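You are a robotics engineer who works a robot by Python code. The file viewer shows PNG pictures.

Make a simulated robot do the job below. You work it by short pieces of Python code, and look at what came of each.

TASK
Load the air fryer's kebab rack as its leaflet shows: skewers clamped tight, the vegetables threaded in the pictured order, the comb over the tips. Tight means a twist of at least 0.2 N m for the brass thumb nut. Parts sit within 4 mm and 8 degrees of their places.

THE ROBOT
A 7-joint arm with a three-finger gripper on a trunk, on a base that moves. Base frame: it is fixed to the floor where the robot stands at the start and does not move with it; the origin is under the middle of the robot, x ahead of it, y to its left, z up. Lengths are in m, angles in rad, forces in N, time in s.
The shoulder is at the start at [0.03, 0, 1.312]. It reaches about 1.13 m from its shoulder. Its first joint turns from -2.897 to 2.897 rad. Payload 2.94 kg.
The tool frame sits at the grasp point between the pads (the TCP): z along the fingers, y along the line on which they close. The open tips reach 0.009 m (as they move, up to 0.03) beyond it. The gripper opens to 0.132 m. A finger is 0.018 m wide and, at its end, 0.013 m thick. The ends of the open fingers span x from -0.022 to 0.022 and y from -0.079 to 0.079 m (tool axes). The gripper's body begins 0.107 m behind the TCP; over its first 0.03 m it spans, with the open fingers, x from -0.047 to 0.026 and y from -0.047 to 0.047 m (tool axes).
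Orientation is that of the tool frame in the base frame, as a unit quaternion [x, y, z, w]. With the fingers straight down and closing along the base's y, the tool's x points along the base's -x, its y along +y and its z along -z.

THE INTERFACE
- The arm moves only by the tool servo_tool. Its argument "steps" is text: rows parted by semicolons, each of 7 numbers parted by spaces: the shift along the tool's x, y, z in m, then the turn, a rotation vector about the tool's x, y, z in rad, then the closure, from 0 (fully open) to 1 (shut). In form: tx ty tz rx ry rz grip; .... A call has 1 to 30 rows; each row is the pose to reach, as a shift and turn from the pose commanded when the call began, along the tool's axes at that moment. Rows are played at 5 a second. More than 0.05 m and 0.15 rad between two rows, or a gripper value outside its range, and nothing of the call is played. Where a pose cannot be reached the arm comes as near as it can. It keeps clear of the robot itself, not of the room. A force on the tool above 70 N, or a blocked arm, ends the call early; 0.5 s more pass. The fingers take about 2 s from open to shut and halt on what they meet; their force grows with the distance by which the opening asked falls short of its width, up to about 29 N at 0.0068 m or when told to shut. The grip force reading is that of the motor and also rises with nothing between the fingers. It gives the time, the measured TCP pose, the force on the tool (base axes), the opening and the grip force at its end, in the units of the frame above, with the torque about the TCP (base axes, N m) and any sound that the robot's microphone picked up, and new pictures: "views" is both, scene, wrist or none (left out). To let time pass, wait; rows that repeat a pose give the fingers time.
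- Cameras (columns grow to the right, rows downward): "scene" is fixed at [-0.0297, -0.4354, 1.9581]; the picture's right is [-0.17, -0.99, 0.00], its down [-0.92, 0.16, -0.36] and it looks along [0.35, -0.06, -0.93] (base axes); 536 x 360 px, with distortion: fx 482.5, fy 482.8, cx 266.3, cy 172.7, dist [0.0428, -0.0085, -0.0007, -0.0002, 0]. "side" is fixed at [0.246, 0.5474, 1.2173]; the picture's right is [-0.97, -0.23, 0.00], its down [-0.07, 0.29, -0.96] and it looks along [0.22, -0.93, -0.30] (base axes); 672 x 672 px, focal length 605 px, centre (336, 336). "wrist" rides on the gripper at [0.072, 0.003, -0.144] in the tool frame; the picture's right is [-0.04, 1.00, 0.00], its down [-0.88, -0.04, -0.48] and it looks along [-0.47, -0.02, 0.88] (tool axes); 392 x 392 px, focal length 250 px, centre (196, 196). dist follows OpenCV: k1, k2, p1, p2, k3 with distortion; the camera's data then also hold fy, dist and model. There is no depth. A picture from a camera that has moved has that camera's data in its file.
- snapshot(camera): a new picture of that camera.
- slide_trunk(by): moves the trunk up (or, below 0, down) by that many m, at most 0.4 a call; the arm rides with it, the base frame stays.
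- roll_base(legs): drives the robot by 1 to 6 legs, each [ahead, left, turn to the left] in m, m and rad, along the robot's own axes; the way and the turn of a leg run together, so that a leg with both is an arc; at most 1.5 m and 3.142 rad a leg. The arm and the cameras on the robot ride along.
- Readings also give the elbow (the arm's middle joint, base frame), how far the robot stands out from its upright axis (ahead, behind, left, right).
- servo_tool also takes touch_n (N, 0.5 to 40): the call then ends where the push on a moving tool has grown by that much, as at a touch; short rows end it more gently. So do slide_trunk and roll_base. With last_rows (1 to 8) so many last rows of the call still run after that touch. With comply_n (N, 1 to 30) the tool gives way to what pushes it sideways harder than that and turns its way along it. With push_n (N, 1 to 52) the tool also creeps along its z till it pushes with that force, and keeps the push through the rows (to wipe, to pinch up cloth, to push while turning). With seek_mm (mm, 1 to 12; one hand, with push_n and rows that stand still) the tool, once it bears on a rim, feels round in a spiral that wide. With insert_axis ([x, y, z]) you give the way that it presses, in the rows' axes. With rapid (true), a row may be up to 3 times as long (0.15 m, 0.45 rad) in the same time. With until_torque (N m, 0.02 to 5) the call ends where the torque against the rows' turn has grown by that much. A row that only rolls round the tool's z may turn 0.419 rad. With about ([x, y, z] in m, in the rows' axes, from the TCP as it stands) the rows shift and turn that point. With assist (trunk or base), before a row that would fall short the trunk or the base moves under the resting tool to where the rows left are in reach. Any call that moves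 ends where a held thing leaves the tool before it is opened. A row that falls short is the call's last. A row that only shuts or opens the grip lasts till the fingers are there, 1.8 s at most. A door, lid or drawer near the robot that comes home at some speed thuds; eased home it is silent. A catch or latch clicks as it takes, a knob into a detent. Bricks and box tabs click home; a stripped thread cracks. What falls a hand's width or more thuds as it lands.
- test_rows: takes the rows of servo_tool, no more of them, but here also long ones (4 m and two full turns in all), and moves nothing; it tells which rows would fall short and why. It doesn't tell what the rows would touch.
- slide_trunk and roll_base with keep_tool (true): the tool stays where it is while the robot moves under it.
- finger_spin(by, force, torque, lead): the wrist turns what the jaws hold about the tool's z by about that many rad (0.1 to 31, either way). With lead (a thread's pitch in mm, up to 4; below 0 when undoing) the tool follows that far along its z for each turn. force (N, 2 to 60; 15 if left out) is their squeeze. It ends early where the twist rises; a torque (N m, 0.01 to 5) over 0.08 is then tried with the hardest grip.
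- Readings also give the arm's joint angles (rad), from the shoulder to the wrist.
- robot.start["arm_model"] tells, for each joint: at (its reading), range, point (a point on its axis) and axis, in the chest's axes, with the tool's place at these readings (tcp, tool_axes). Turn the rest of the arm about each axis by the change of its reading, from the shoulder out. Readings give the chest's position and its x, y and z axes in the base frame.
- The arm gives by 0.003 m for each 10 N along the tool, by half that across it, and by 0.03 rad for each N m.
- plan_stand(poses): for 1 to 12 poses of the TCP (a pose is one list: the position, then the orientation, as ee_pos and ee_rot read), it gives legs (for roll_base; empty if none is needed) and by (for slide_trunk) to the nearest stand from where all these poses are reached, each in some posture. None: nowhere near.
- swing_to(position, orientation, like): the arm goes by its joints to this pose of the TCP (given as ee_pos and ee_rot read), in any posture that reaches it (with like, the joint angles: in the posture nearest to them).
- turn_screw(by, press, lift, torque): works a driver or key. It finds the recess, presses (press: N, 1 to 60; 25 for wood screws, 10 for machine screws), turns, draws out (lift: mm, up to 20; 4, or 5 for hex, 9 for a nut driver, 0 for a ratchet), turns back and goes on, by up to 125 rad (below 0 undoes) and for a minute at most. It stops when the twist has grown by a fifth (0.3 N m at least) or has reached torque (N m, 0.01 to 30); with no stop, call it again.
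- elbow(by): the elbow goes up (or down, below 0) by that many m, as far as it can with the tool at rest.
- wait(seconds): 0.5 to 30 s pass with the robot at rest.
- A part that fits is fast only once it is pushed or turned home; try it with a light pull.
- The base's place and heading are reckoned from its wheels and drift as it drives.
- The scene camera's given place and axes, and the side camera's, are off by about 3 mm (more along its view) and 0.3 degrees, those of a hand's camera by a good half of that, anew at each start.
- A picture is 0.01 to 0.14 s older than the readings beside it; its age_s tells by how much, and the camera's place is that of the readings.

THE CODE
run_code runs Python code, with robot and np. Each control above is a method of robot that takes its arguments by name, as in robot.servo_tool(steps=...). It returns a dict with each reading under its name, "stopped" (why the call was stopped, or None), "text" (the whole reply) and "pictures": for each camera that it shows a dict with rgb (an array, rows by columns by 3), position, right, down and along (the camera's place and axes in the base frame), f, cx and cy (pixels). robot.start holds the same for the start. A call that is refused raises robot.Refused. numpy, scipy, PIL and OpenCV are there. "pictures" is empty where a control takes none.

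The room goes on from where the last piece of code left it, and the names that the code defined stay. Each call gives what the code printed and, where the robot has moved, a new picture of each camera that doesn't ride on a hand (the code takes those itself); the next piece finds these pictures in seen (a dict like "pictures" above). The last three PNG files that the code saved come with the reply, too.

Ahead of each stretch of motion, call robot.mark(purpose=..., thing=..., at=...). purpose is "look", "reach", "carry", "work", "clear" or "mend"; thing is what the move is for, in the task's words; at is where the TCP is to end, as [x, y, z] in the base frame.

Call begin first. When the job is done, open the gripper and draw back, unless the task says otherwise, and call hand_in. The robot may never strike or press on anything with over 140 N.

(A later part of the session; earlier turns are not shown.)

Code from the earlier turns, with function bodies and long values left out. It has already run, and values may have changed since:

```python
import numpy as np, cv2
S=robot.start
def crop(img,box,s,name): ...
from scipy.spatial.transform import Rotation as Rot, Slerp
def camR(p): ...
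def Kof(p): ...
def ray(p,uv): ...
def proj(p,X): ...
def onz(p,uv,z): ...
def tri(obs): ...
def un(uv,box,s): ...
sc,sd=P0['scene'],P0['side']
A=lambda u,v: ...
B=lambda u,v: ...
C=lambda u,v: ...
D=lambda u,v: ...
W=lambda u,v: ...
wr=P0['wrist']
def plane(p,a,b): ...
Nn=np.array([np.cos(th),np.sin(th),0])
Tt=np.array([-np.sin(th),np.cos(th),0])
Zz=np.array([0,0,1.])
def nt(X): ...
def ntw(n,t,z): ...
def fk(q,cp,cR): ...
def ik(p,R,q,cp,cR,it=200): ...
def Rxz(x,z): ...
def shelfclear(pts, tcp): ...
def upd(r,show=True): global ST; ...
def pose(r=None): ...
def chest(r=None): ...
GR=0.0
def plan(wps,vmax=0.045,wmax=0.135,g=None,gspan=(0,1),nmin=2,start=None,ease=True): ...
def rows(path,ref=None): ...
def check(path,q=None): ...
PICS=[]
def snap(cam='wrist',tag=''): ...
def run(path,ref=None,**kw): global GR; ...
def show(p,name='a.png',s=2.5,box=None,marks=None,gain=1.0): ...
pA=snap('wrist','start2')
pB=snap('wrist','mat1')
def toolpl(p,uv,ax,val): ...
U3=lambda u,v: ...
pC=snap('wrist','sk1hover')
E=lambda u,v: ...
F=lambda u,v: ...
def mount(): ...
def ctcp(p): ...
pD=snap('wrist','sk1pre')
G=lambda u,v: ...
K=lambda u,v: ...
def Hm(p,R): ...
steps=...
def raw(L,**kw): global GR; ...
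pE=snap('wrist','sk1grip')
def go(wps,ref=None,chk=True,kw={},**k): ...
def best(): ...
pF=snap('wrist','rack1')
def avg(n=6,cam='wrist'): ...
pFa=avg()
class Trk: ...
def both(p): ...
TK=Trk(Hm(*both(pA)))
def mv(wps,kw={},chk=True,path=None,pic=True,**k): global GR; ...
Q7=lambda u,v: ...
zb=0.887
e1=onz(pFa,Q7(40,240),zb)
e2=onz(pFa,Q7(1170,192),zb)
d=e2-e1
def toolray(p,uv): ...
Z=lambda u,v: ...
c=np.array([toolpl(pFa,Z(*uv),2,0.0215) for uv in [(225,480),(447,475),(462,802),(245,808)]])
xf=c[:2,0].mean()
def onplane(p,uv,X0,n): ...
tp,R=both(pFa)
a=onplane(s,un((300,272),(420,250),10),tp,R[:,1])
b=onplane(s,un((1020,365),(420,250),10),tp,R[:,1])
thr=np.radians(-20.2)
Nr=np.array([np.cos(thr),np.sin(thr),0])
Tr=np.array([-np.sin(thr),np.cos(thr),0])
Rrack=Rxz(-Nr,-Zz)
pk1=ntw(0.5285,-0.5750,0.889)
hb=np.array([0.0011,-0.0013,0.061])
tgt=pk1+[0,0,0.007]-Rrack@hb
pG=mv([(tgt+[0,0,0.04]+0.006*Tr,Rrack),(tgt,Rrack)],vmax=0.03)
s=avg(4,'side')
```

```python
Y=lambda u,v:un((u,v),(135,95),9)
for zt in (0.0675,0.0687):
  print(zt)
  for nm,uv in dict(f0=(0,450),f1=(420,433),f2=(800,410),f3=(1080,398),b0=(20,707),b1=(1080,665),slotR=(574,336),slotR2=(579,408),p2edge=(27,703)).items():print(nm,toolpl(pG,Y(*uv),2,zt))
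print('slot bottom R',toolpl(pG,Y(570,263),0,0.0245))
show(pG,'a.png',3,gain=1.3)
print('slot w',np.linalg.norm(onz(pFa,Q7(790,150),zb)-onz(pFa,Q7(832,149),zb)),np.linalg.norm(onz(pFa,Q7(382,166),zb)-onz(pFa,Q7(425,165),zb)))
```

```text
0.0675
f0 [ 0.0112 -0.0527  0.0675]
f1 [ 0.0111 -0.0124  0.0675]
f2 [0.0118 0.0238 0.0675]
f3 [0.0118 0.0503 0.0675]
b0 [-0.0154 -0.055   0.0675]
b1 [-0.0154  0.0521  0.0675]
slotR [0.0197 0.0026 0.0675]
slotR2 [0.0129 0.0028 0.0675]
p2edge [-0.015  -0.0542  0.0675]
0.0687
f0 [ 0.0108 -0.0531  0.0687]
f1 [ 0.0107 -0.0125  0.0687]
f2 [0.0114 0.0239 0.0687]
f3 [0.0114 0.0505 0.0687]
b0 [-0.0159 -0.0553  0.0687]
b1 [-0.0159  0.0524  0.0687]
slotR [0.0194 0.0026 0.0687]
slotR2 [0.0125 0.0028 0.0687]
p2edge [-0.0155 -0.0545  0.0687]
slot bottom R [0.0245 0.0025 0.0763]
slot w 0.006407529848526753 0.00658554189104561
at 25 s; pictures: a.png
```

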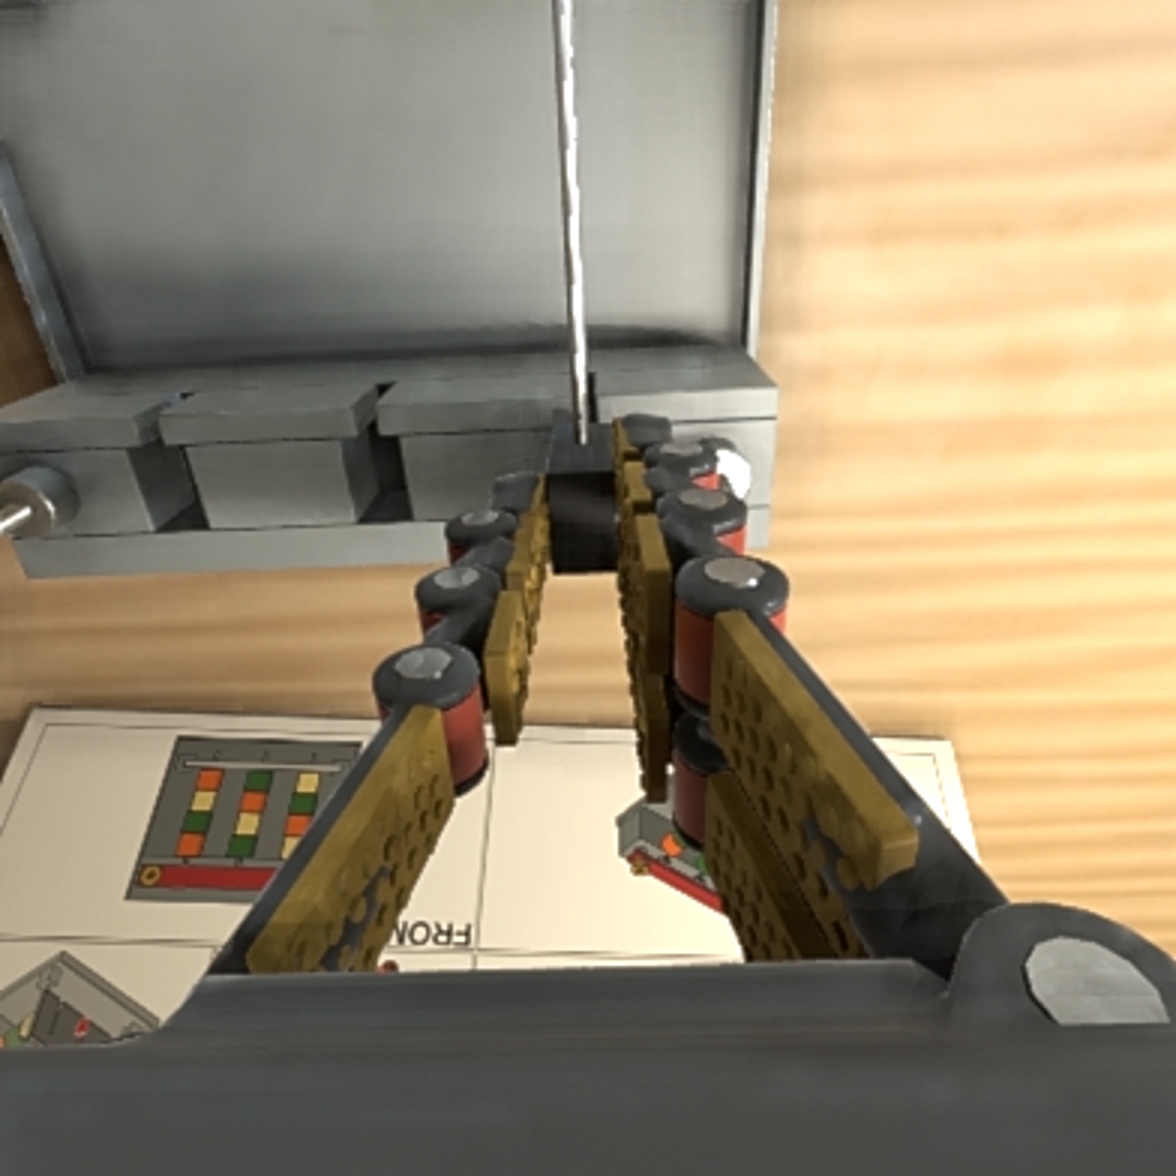

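```python
show(pG,'c.png',8,(0,115,150,200),gain=1.3)
p,R=TK.get()
p1_=p+R@np.array([-0.003,0.0009,0.003])
path=[(p1_,R,1.0)]+[(p1_+[0,0,-0.005*i],R,1.0) for i in range(1,9)]
pH=mv(None,path=path,kw=dict(touch_n=5),chk=False)
show(pH,'a.png',9,(135,95,255,205),gain=1.5)
s=avg(4,'side');show(s,'b.png',10,(420,260,540,350))
```

```text
t 27.8 stop stopped in row 9: the force on the tool changed by as much as was asked; the commanded pose now lies on the row's line, as far along as the tool got ntz [ 0.533  -0.5723  0.9196] F [0.3, -0.3, 0.9] T [0.02, 0.0, 0.03] w 0.0161 gf 28.7 
  q [1.045, 0.358, 0.389, 1.344, 0.003, 1.044, -0.696] elbow [ 0.2337 -0.3324  1.3603] chest z 1.0148 {}
   ["stopped in row 9: the force on the tool changed by as much as was asked; the commanded pose now lies on the row's line, as far along as the tool got"]
  resid mm [0. 0. 0.] mrad [ 0.8 -2.   0.7] to target [0.  0.3 6.2]
at 28 s; pictures: scene, side, c.png, a.png, b.png
```

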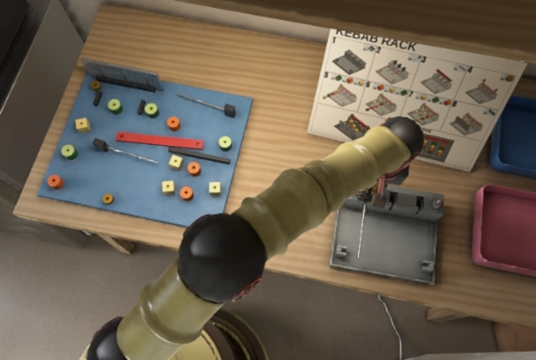

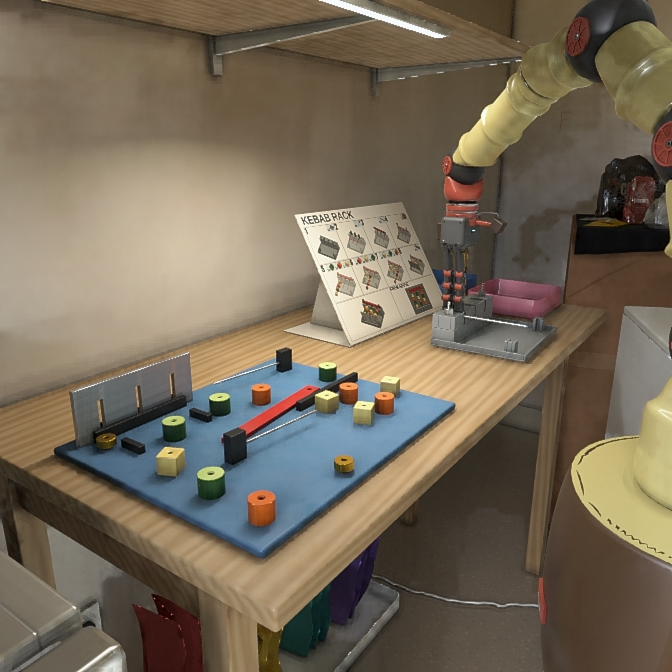

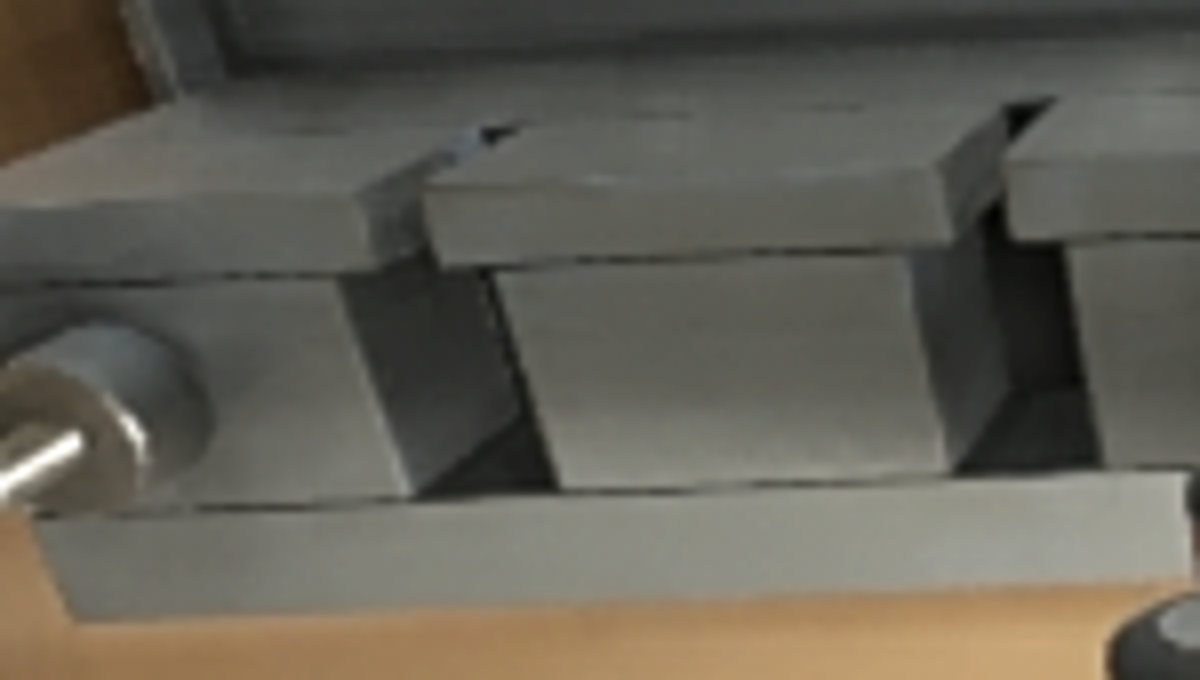

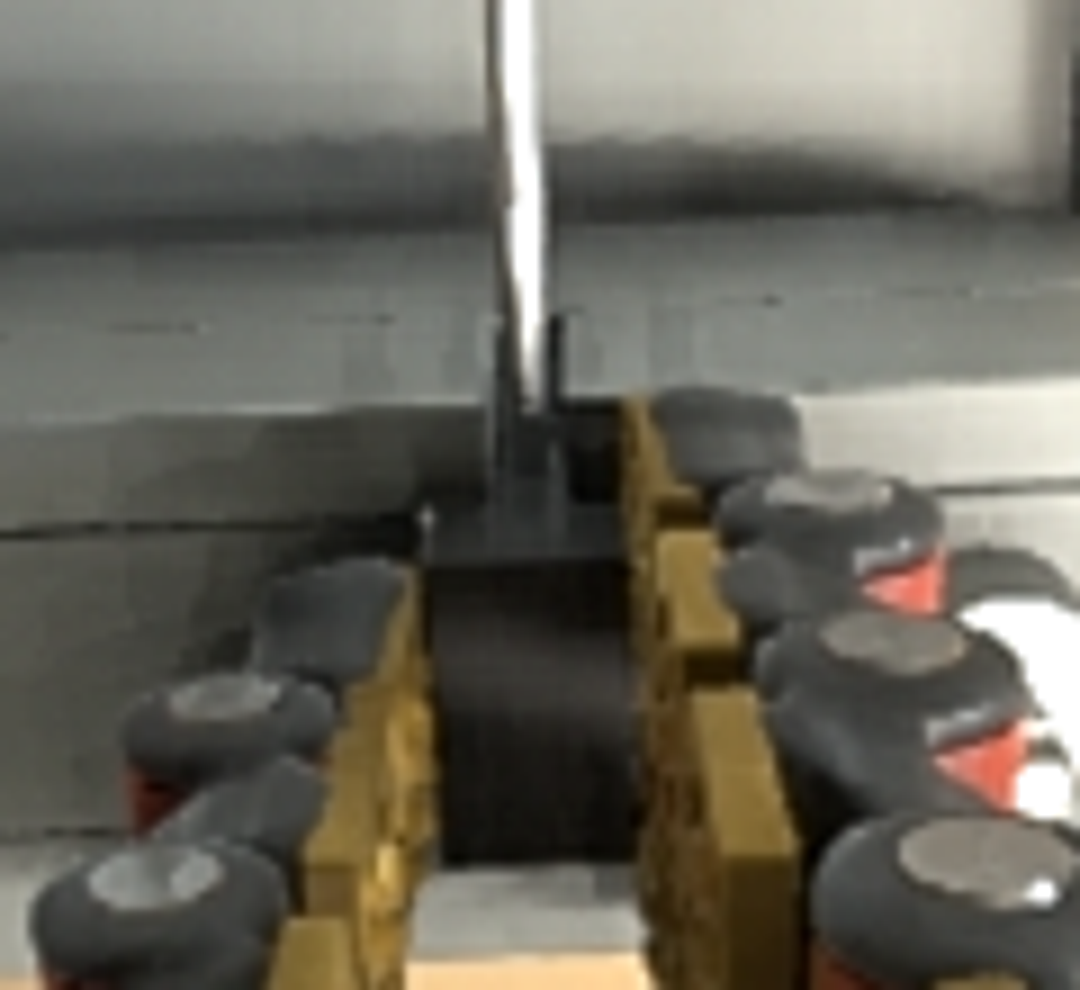

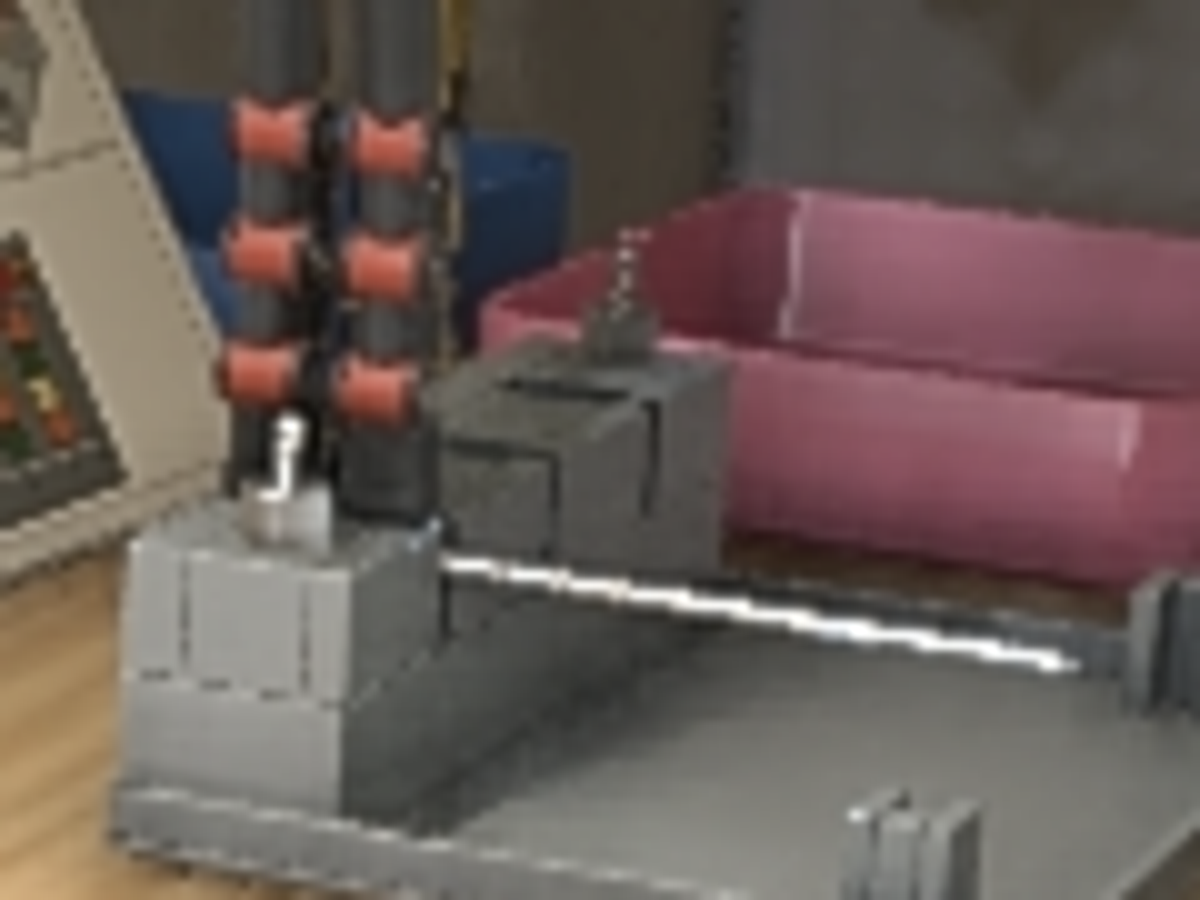

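```python
SEAT1=(pH,both(pH))
def gw(w):return 1-w/0.1323
cs=np.array([onz(pE,U3(*uv),0.869) for uv in [(329,501),(394,507),(388,603),(325,594)]]);h2=cs.mean(0)
a=onz(pE,U3(386,470),0.8485);b=onz(pE,U3(423,3),0.8485);d2=(b-a)/np.linalg.norm(b-a);print(nt(h2),np.degrees(np.arctan2(d2@Tt,d2@Nn)))
def release_and_go(wopen,rise,wps,wnext,rise_dir=Zz,gspan=(0.25,0.7),**k):
    global GR
    p,R=TK.get();g0=gw(wopen);old=GR;GR=g0
    path=[(p,R,g0)]+plan([(p+rise_dir*rise,R)]+wps,start=(p,R),g=gw(wnext),gspan=gspan,**k);GR=old
    return path
Rk2=Rxz(d2,-Zz)
path=release_and_go(0.021,0.06,[(ntw(0.52,-0.45,1.0),None),(ntw(0.53,0.0,0.98),None),(np.r_[h2[:2],0.92],Rk2)],0.032)
robot.mark(purpose='reach',thing='second skewer',at=[float(h2[0]),float(h2[1]),0.891])
pI=mv(None,path=path)
show(pI,'a.png',8,(130,90,260,220),gain=1.3,marks=cs)
s=avg(4,'side');show(s,'b.png',10,(420,260,540,350))
```

```text
[0.5422 0.0916 0.869 ] -96.438860679796
rows 20 shelf 0.137 ikerr 0.0 qend [-0.1   0.2   0.45  1.53 -0.    0.97 -0.99] maxdq [0.09 0.07 0.04 0.08 0.   0.08 0.06]
t 33.3 stop None ntz [0.5424 0.0917 0.9191] F [-0.1, 0.3, -0.5] T [0.01, 0.01, 0.03] w 0.0312 gf 0.1 
  q [-0.103, 0.188, 0.454, 1.527, -0.003, 0.969, -0.979] elbow [ 0.2127 -0.0756  1.3886] chest z 1.0151 {}
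  resid mm [-0.5  0.4 -0.3] mrad [-2.9  0.  -5. ] to target [-0.5  0.4 -0.3]
at 33 s; pictures: scene, side, a.png, b.png
```

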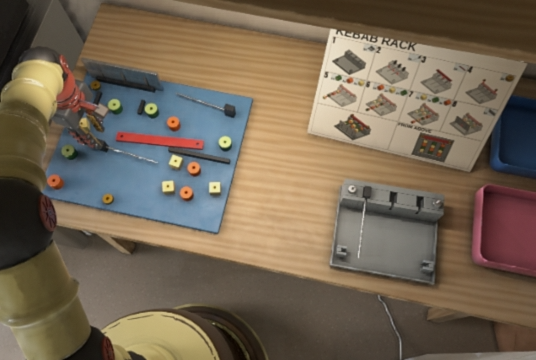

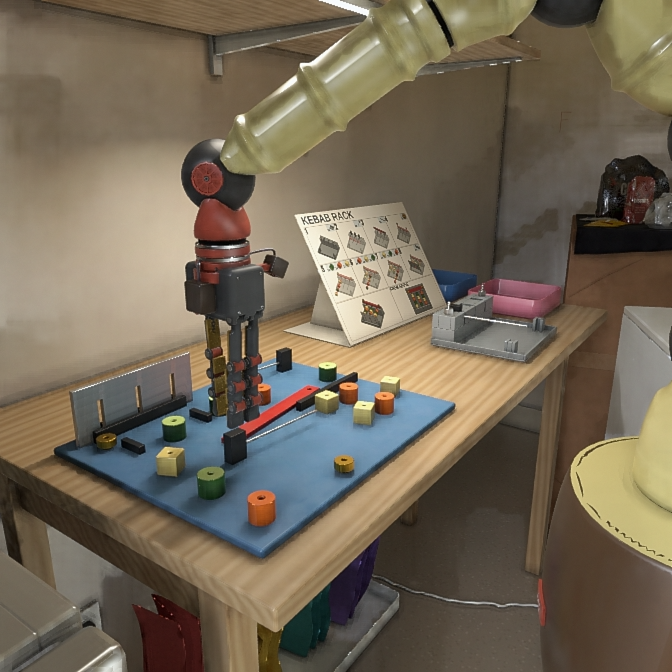

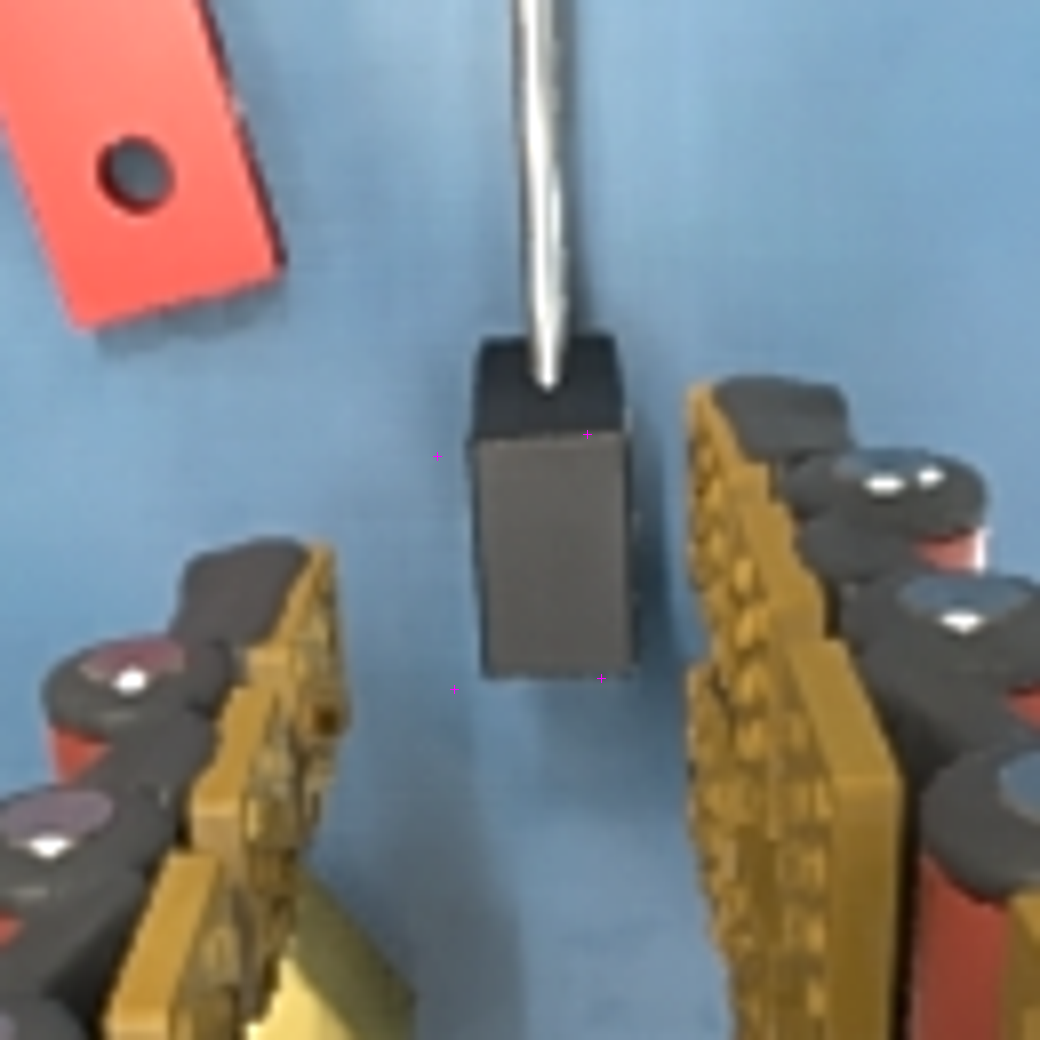

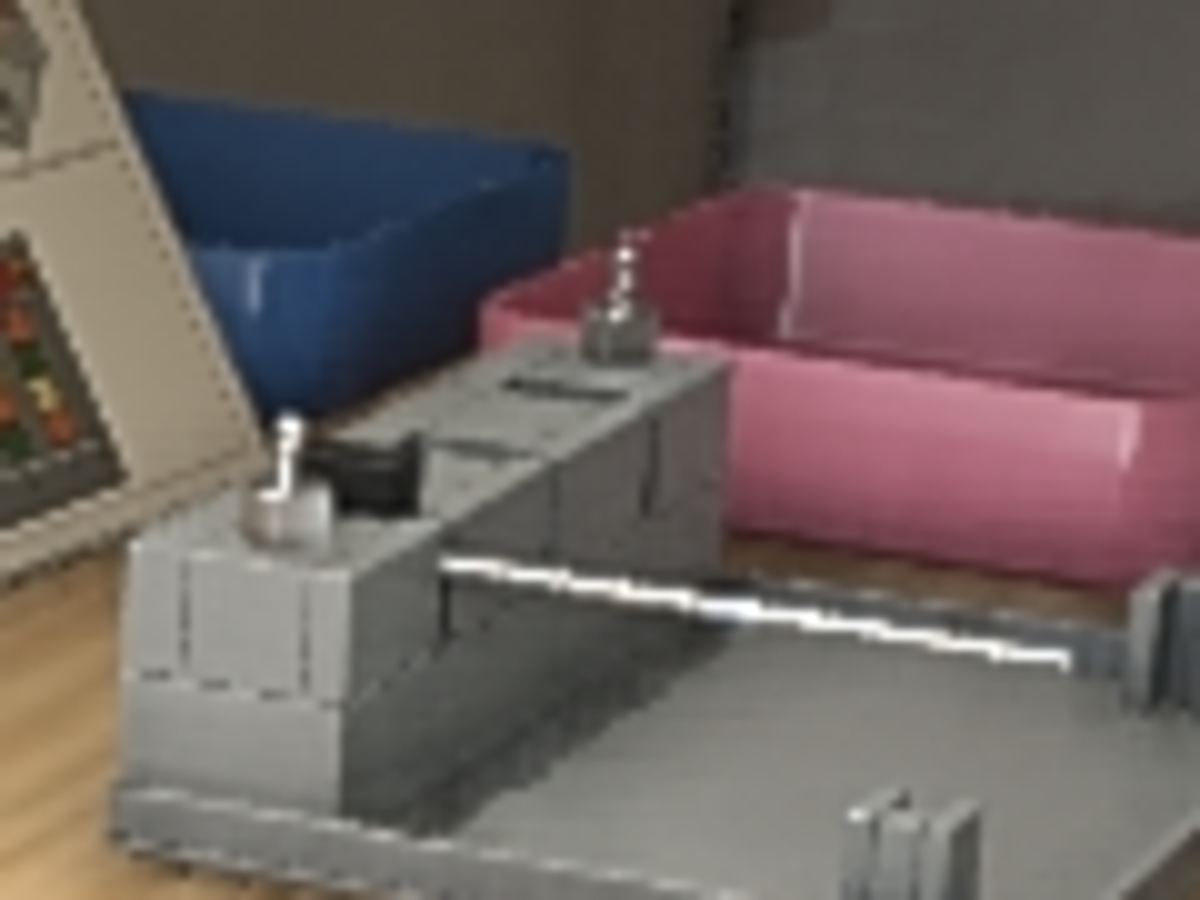

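```python
V=lambda u,v:un((u,v),(130,90),8)
tpz=both(pI)[0][2]
c=np.array([toolpl(pI,V(*uv),2,tpz-0.869) for uv in [(472,440),(623,433),(632,675),(485,678)]]);print(c.mean(0),np.linalg.norm(c-np.roll(c,1,0),axis=1))
a=toolpl(pI,V(548,385),2,tpz-0.8485);b=toolpl(pI,V(535,0),2,tpz-0.8485);print(a,b,np.arctan2(b[1]-a[1],b[0]-a[0]))
p,R=TK.get()
off=c.mean(0)-np.array([0.0011,-0.0013,0.0205]);print(off)
pg=p+R@off
path=plan([(pg,R)],start=(p,R),vmax=0.012,g=gw(0.026))+[(pg,R,1.0)]
pJ=mv(None,path=path,chk=False)
show(pJ,'a.png',10,(160,110,230,210),gain=1.5)
```

```text
[0.0013 0.0021 0.0507] [0.0256 0.015  0.026  0.0155]
[0.0138 0.0022 0.0712] [0.0523 0.0024 0.0712] 0.005732936382373665
[0.0002 0.0034 0.0302]
t 35.1 stop None ntz [0.5374 0.0917 0.8901] F [0.1, 0.8, 0.2] T [-0.02, 0.0, -0.02] w 0.0161 gf 28.7 
  q [-0.101, 0.202, 0.483, 1.546, 0.003, 0.911, -0.984] elbow [ 0.2211 -0.0684  1.3805] chest z 1.0151 {}
  resid mm [-0.9 -1.   0.4] mrad [ 2.3  5.  -5.4] to target [-0.9 -1.   0.4]
at 35 s; pictures: scene, side, a.png
```

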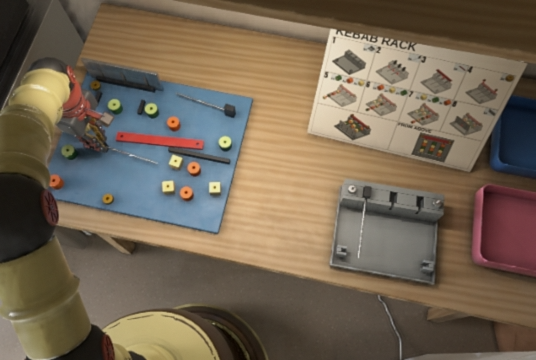

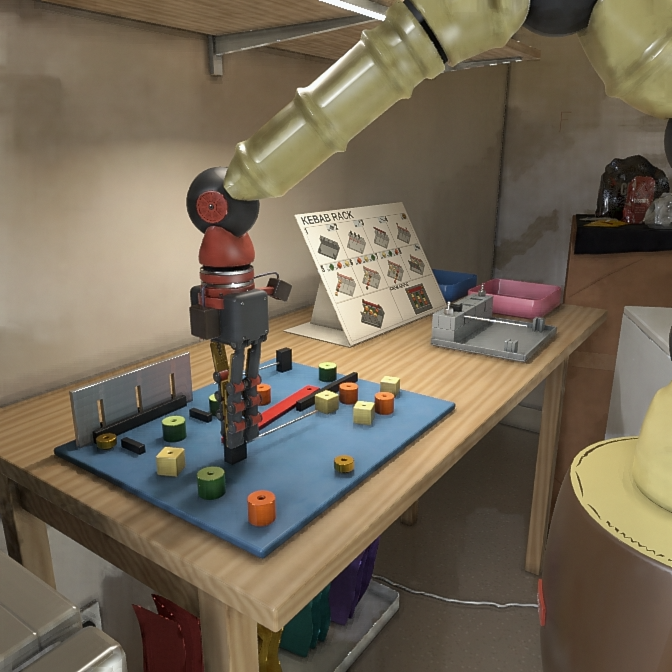

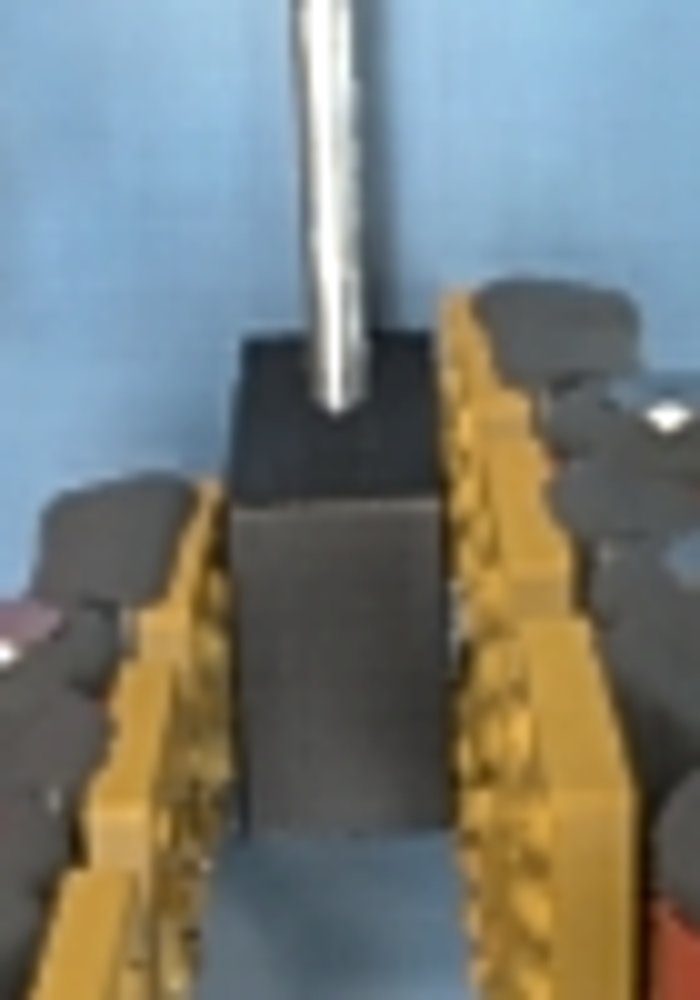

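```python
c=np.array([toolpl(pJ,Z(*uv),2,0.0207) for uv in [(229,507),(443,497),(456,829),(245,836)]]);hc2=c.mean(0);print(hc2)
pk1=SEAT1[1][0]+SEAT1[1][1]@np.array([0.0011,-0.0013,0]);pk1[2]=0.888;print(nt(pk1))
pk2=pk1-0.0625*Tr
tgt=pk2+[0,0,0.007]-Rrack@np.array([hc2[0],hc2[1],0.0605])
p,R=TK.get()
robot.mark(purpose='carry',thing='second skewer',at=(tgt-[0,0,0.036]).tolist())
pK=mv([(p+[0,0,0.06],R),(ntw(0.53,-0.07,1.005),None),(ntw(0.53,-0.53,1.01),Rrack),(tgt+[0,0,0.025]+0.004*Tr,Rrack),(tgt,Rrack)])
show(pK,'a.png',9,(135,95,255,205),gain=1.5)
s=avg(4,'side');show(s,'b.png',10,(420,260,540,350))
```

```text
[-0.0006 -0.0017  0.0207]
[ 0.531  -0.5737  0.888 ]
rows 20 shelf 0.126 ikerr 0.0 qend [ 1.12  0.47  0.32  1.18  0.01  1.18 -0.78] maxdq [0.09 0.08 0.04 0.08 0.   0.08 0.07]
t 40.4 stop None ntz [ 0.532  -0.6334  0.9553] F [-0.4, 0.0, -0.5] T [-0.01, 0.01, 0.02] w 0.0161 gf 28.9 
  q [1.114, 0.443, 0.326, 1.201, -0.002, 1.166, -0.766] elbow [ 0.2335 -0.3601  1.3485] chest z 1.0152 {}
  resid mm [-0.2  1.8 -0. ] mrad [-1.1 -0.4  3.8] to target [-0.2  1.8 -0. ]
at 40 s; pictures: scene, side, a.png, b.png
```

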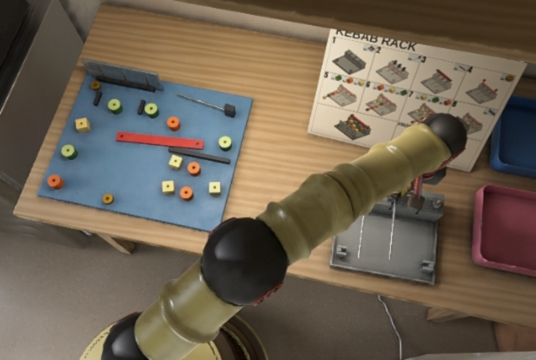

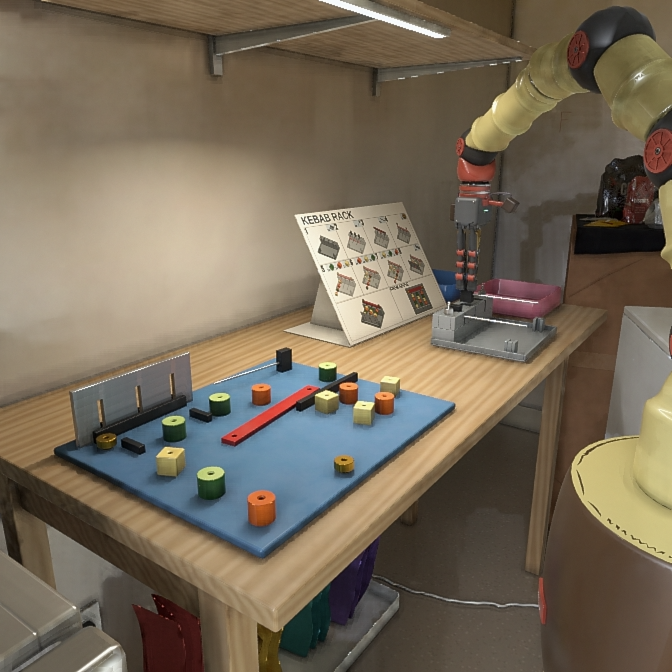

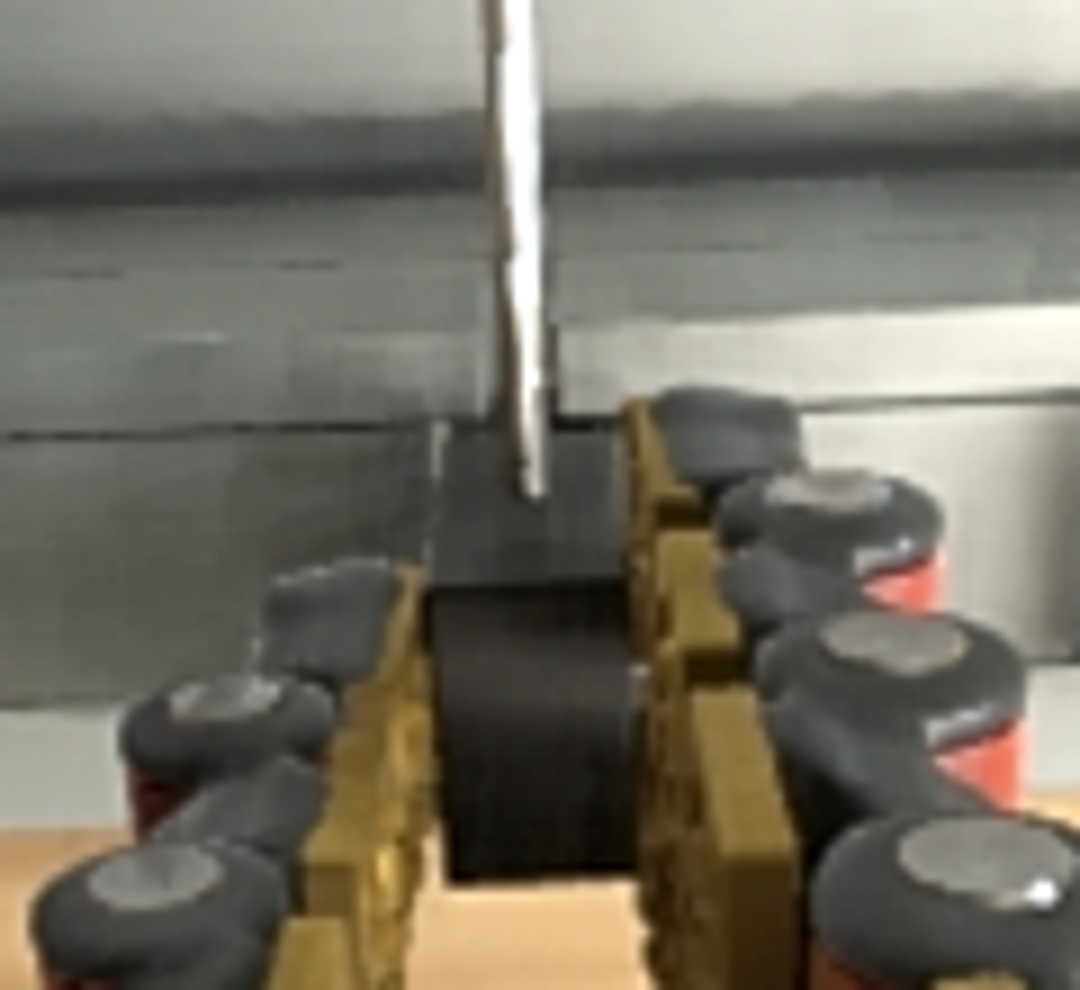

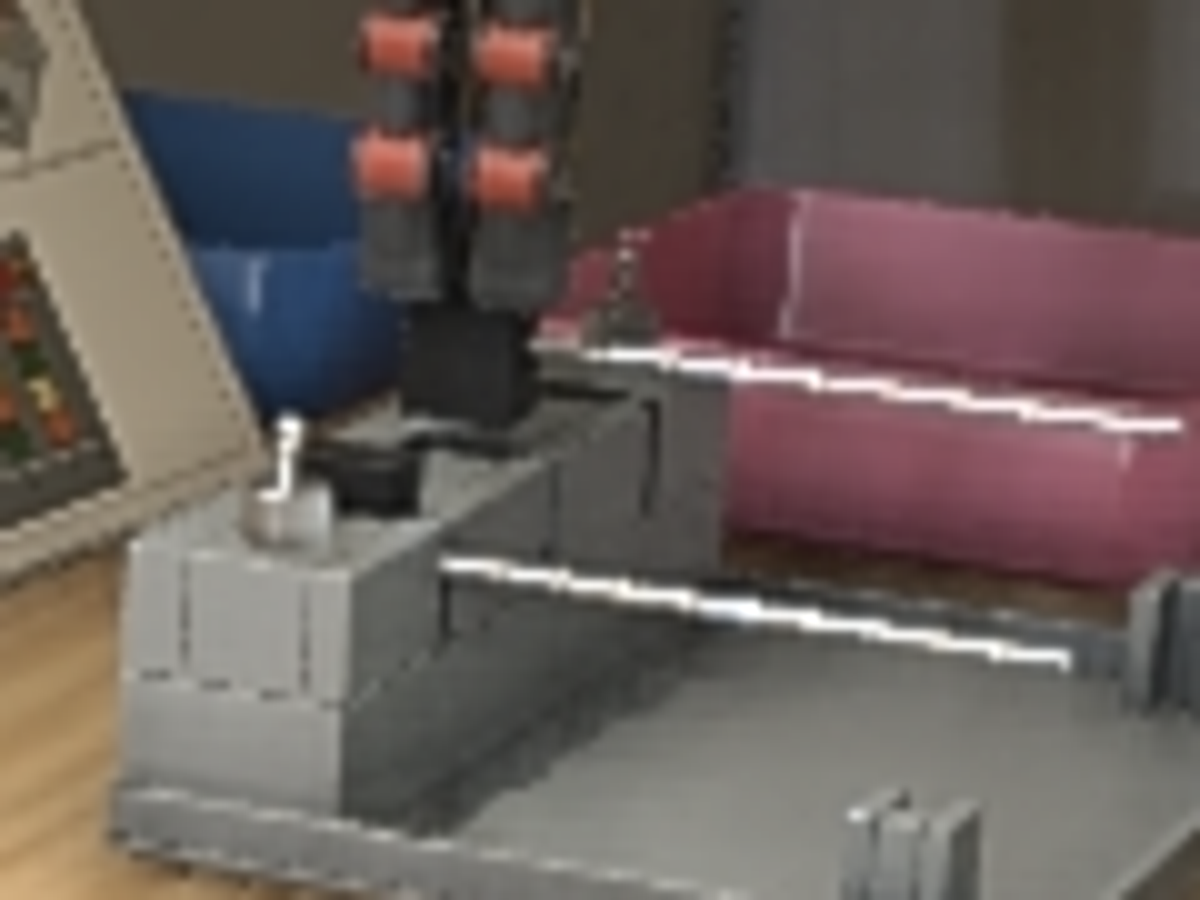

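```python
p,R=TK.get()
p1_=p+R@np.array([-0.0008,-0.0006,0.003])
path=[(p1_,R,1.0)]+[(p1_+[0,0,-0.005*i],R,1.0) for i in range(1,8)]+[(p1_+[0,0,-0.037],R,1.0)]
pL=mv(None,path=path,kw=dict(touch_n=5),chk=False)
show(pL,'a.png',3,gain=1.3)
s=avg(4,'side');show(s,'b.png',10,(420,260,540,350))
```

```text
t 42.8 stop stopped in row 9: the force on the tool changed by as much as was asked; the commanded pose now lies on the row's line, as far along as the tool got ntz [ 0.5343 -0.6345  0.9195] F [0.0, 0.3, 1.0] T [0.02, -0.02, 0.03] w 0.0161 gf 29.1 
  q [1.114, 0.466, 0.354, 1.211, 0.0, 1.108, -0.768] elbow [ 0.2409 -0.3666  1.3387] chest z 1.0152 {}
   ["stopped in row 9: the force on the tool changed by as much as was asked; the commanded pose now lies on the row's line, as far along as the tool got"]
  resid mm [0. 0. 0.] mrad [-0.2 -0.   3.6] to target [ 0.8 -0.1  3.8]
at 43 s; pictures: scene, side, a.png, b.png
```

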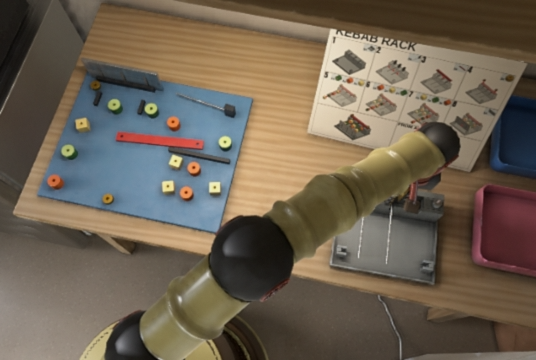

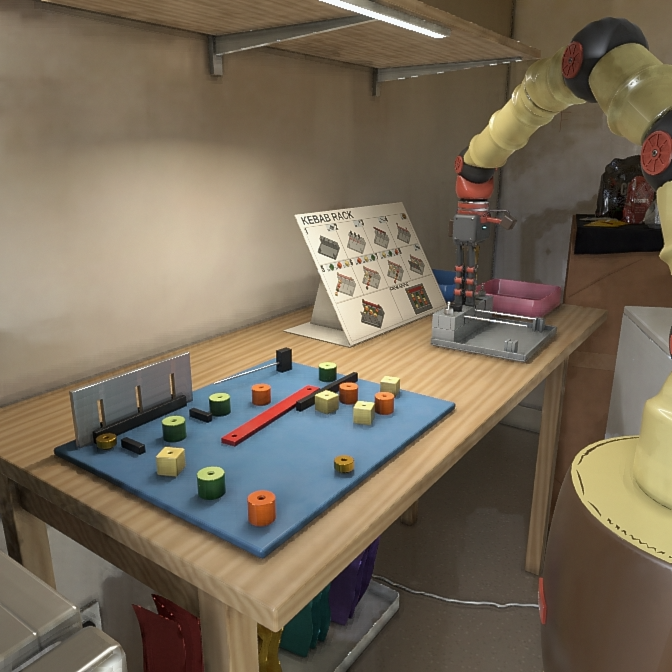

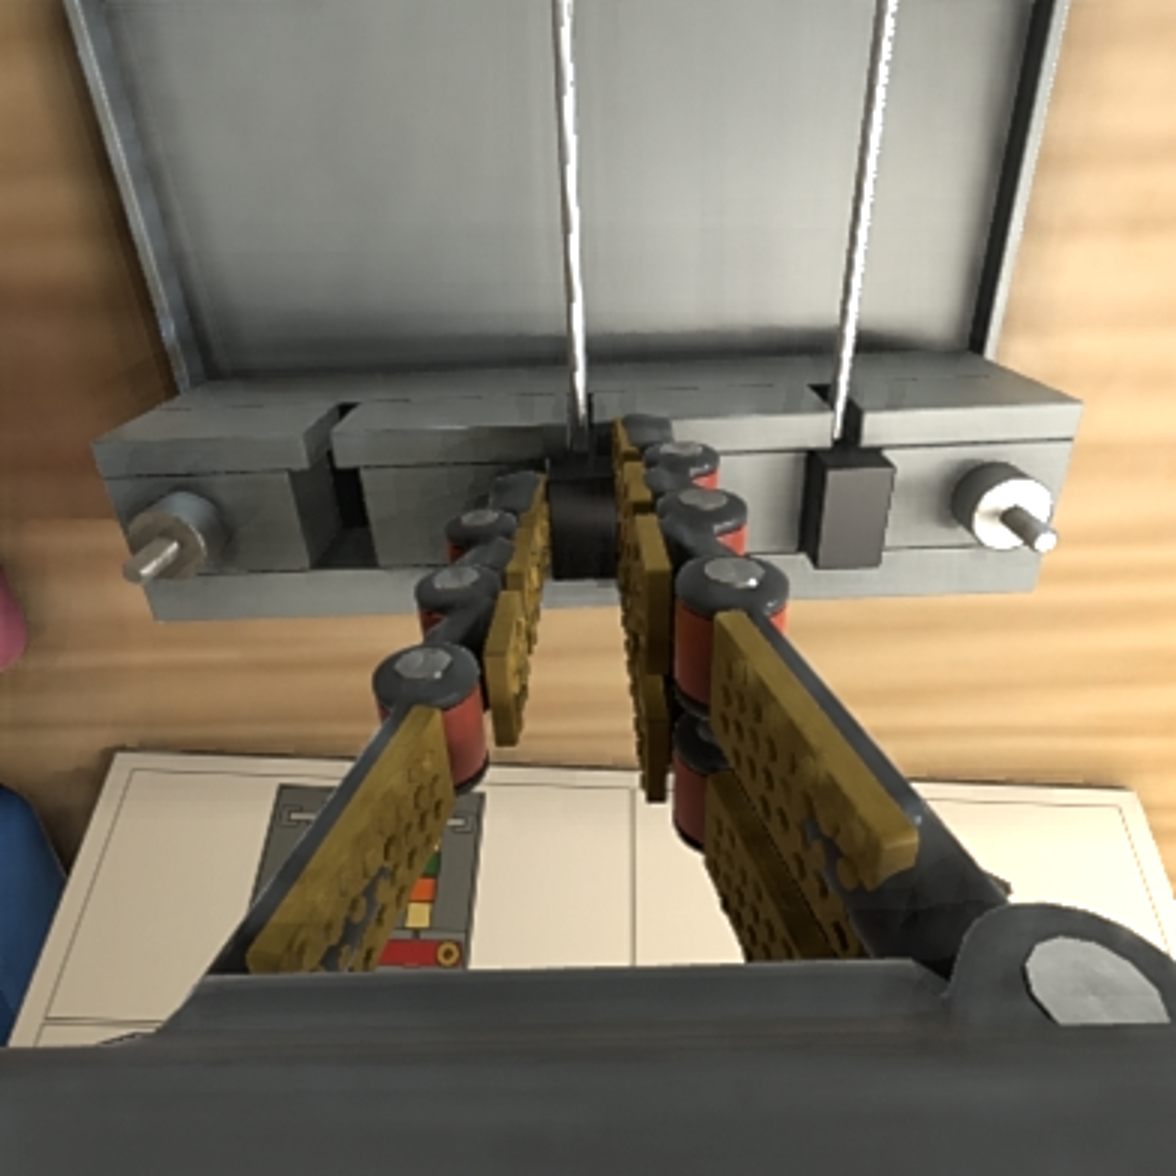

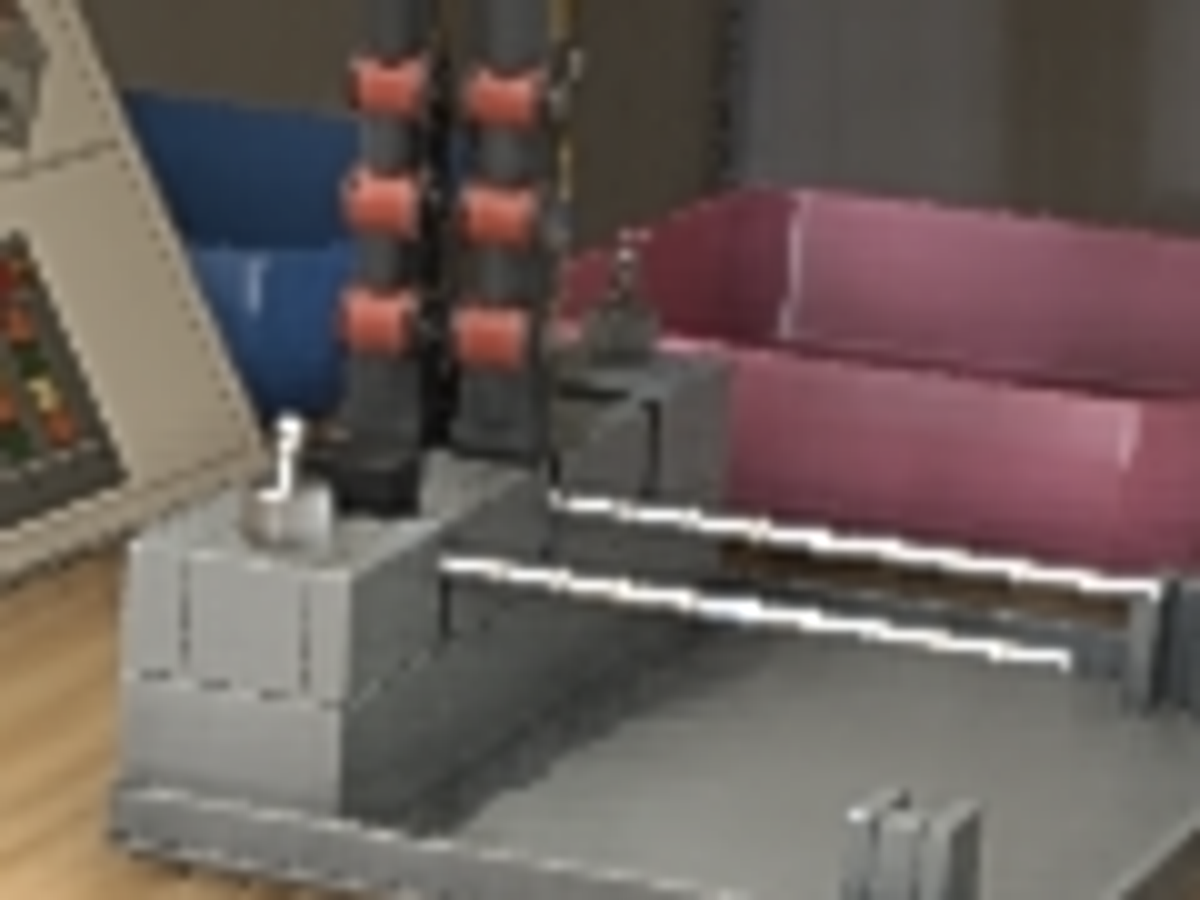

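```python
SEAT2=(pL,both(pL))
pk2=SEAT2[1][0]+SEAT2[1][1]@np.array([hc2[0],hc2[1],0]);pk2[2]=0.888;print(nt(pk2))
print(nt(onz(pFa,U3(1150,700),0.869)))
h3=ntw(0.699,-0.204,0.869);d3=ntw(0.0248,0.1517,0);d3/=np.linalg.norm(d3);Rk3=Rxz(d3,-Zz)
path=release_and_go(0.022,0.055,[(ntw(0.56,-0.50,0.985),None),(ntw(0.68,-0.26,0.955),Rk3),(np.r_[h3[:2],0.925],Rk3)],0.034)
Q=check(path);print(robot.test_rows(steps=rows(path,TK.get()))['text'])
```

```text
[ 0.5339 -0.6364  0.888 ]
[ 0.6755 -0.2219  0.869 ]
rows 19 shelf 0.113 ikerr 0.0 qend [0.42 0.43 0.37 1.24 0.   1.1  1.68] maxdq [0.05 0.05 0.03 0.05 0.   0.06 0.18]
every row is in reach
at 43 s; pictures: scene, side
```

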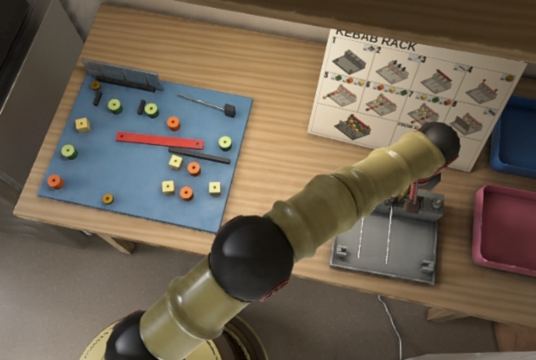

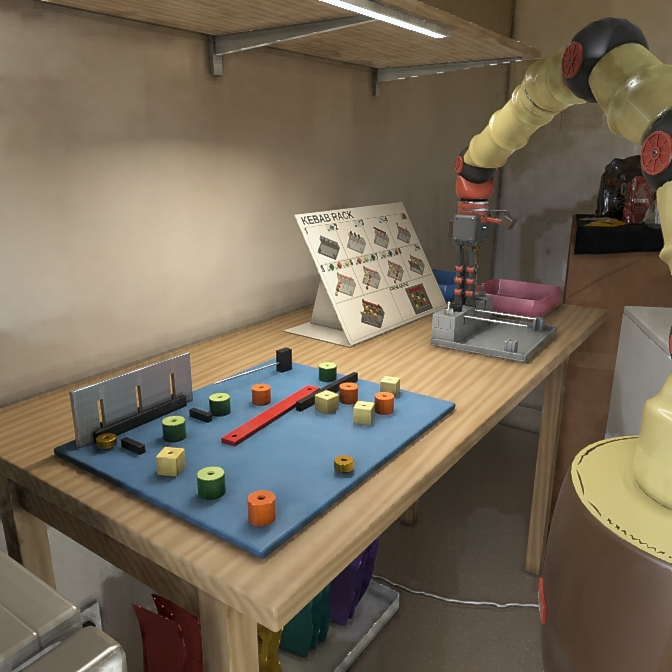

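```python
robot.mark(purpose='reach',thing='third skewer',at=[float(h3[0]),float(h3[1]),0.890])
pM=mv(None,path=path,chk=False)
show(pM,'b.png',3)
show(pM,'a.png',8,(130,70,260,200),gain=1.3,marks=[h3])
```

```text
t 47.7 stop None ntz [ 0.6987 -0.2053  0.9243] F [0.0, 0.1, 0.6] T [0.0, 0.01, 0.0] w 0.033 gf 0.1 
  q [0.421, 0.421, 0.368, 1.253, -0.003, 1.096, 1.686] elbow [ 0.3088 -0.1854  1.3474] chest z 1.0154 {}
  resid mm [-1.  -0.8 -0.3] mrad [-4.3  2.  -0.5] to target [-1.  -0.8 -0.3]
at 48 s; pictures: scene, side, b.png, a.png
```

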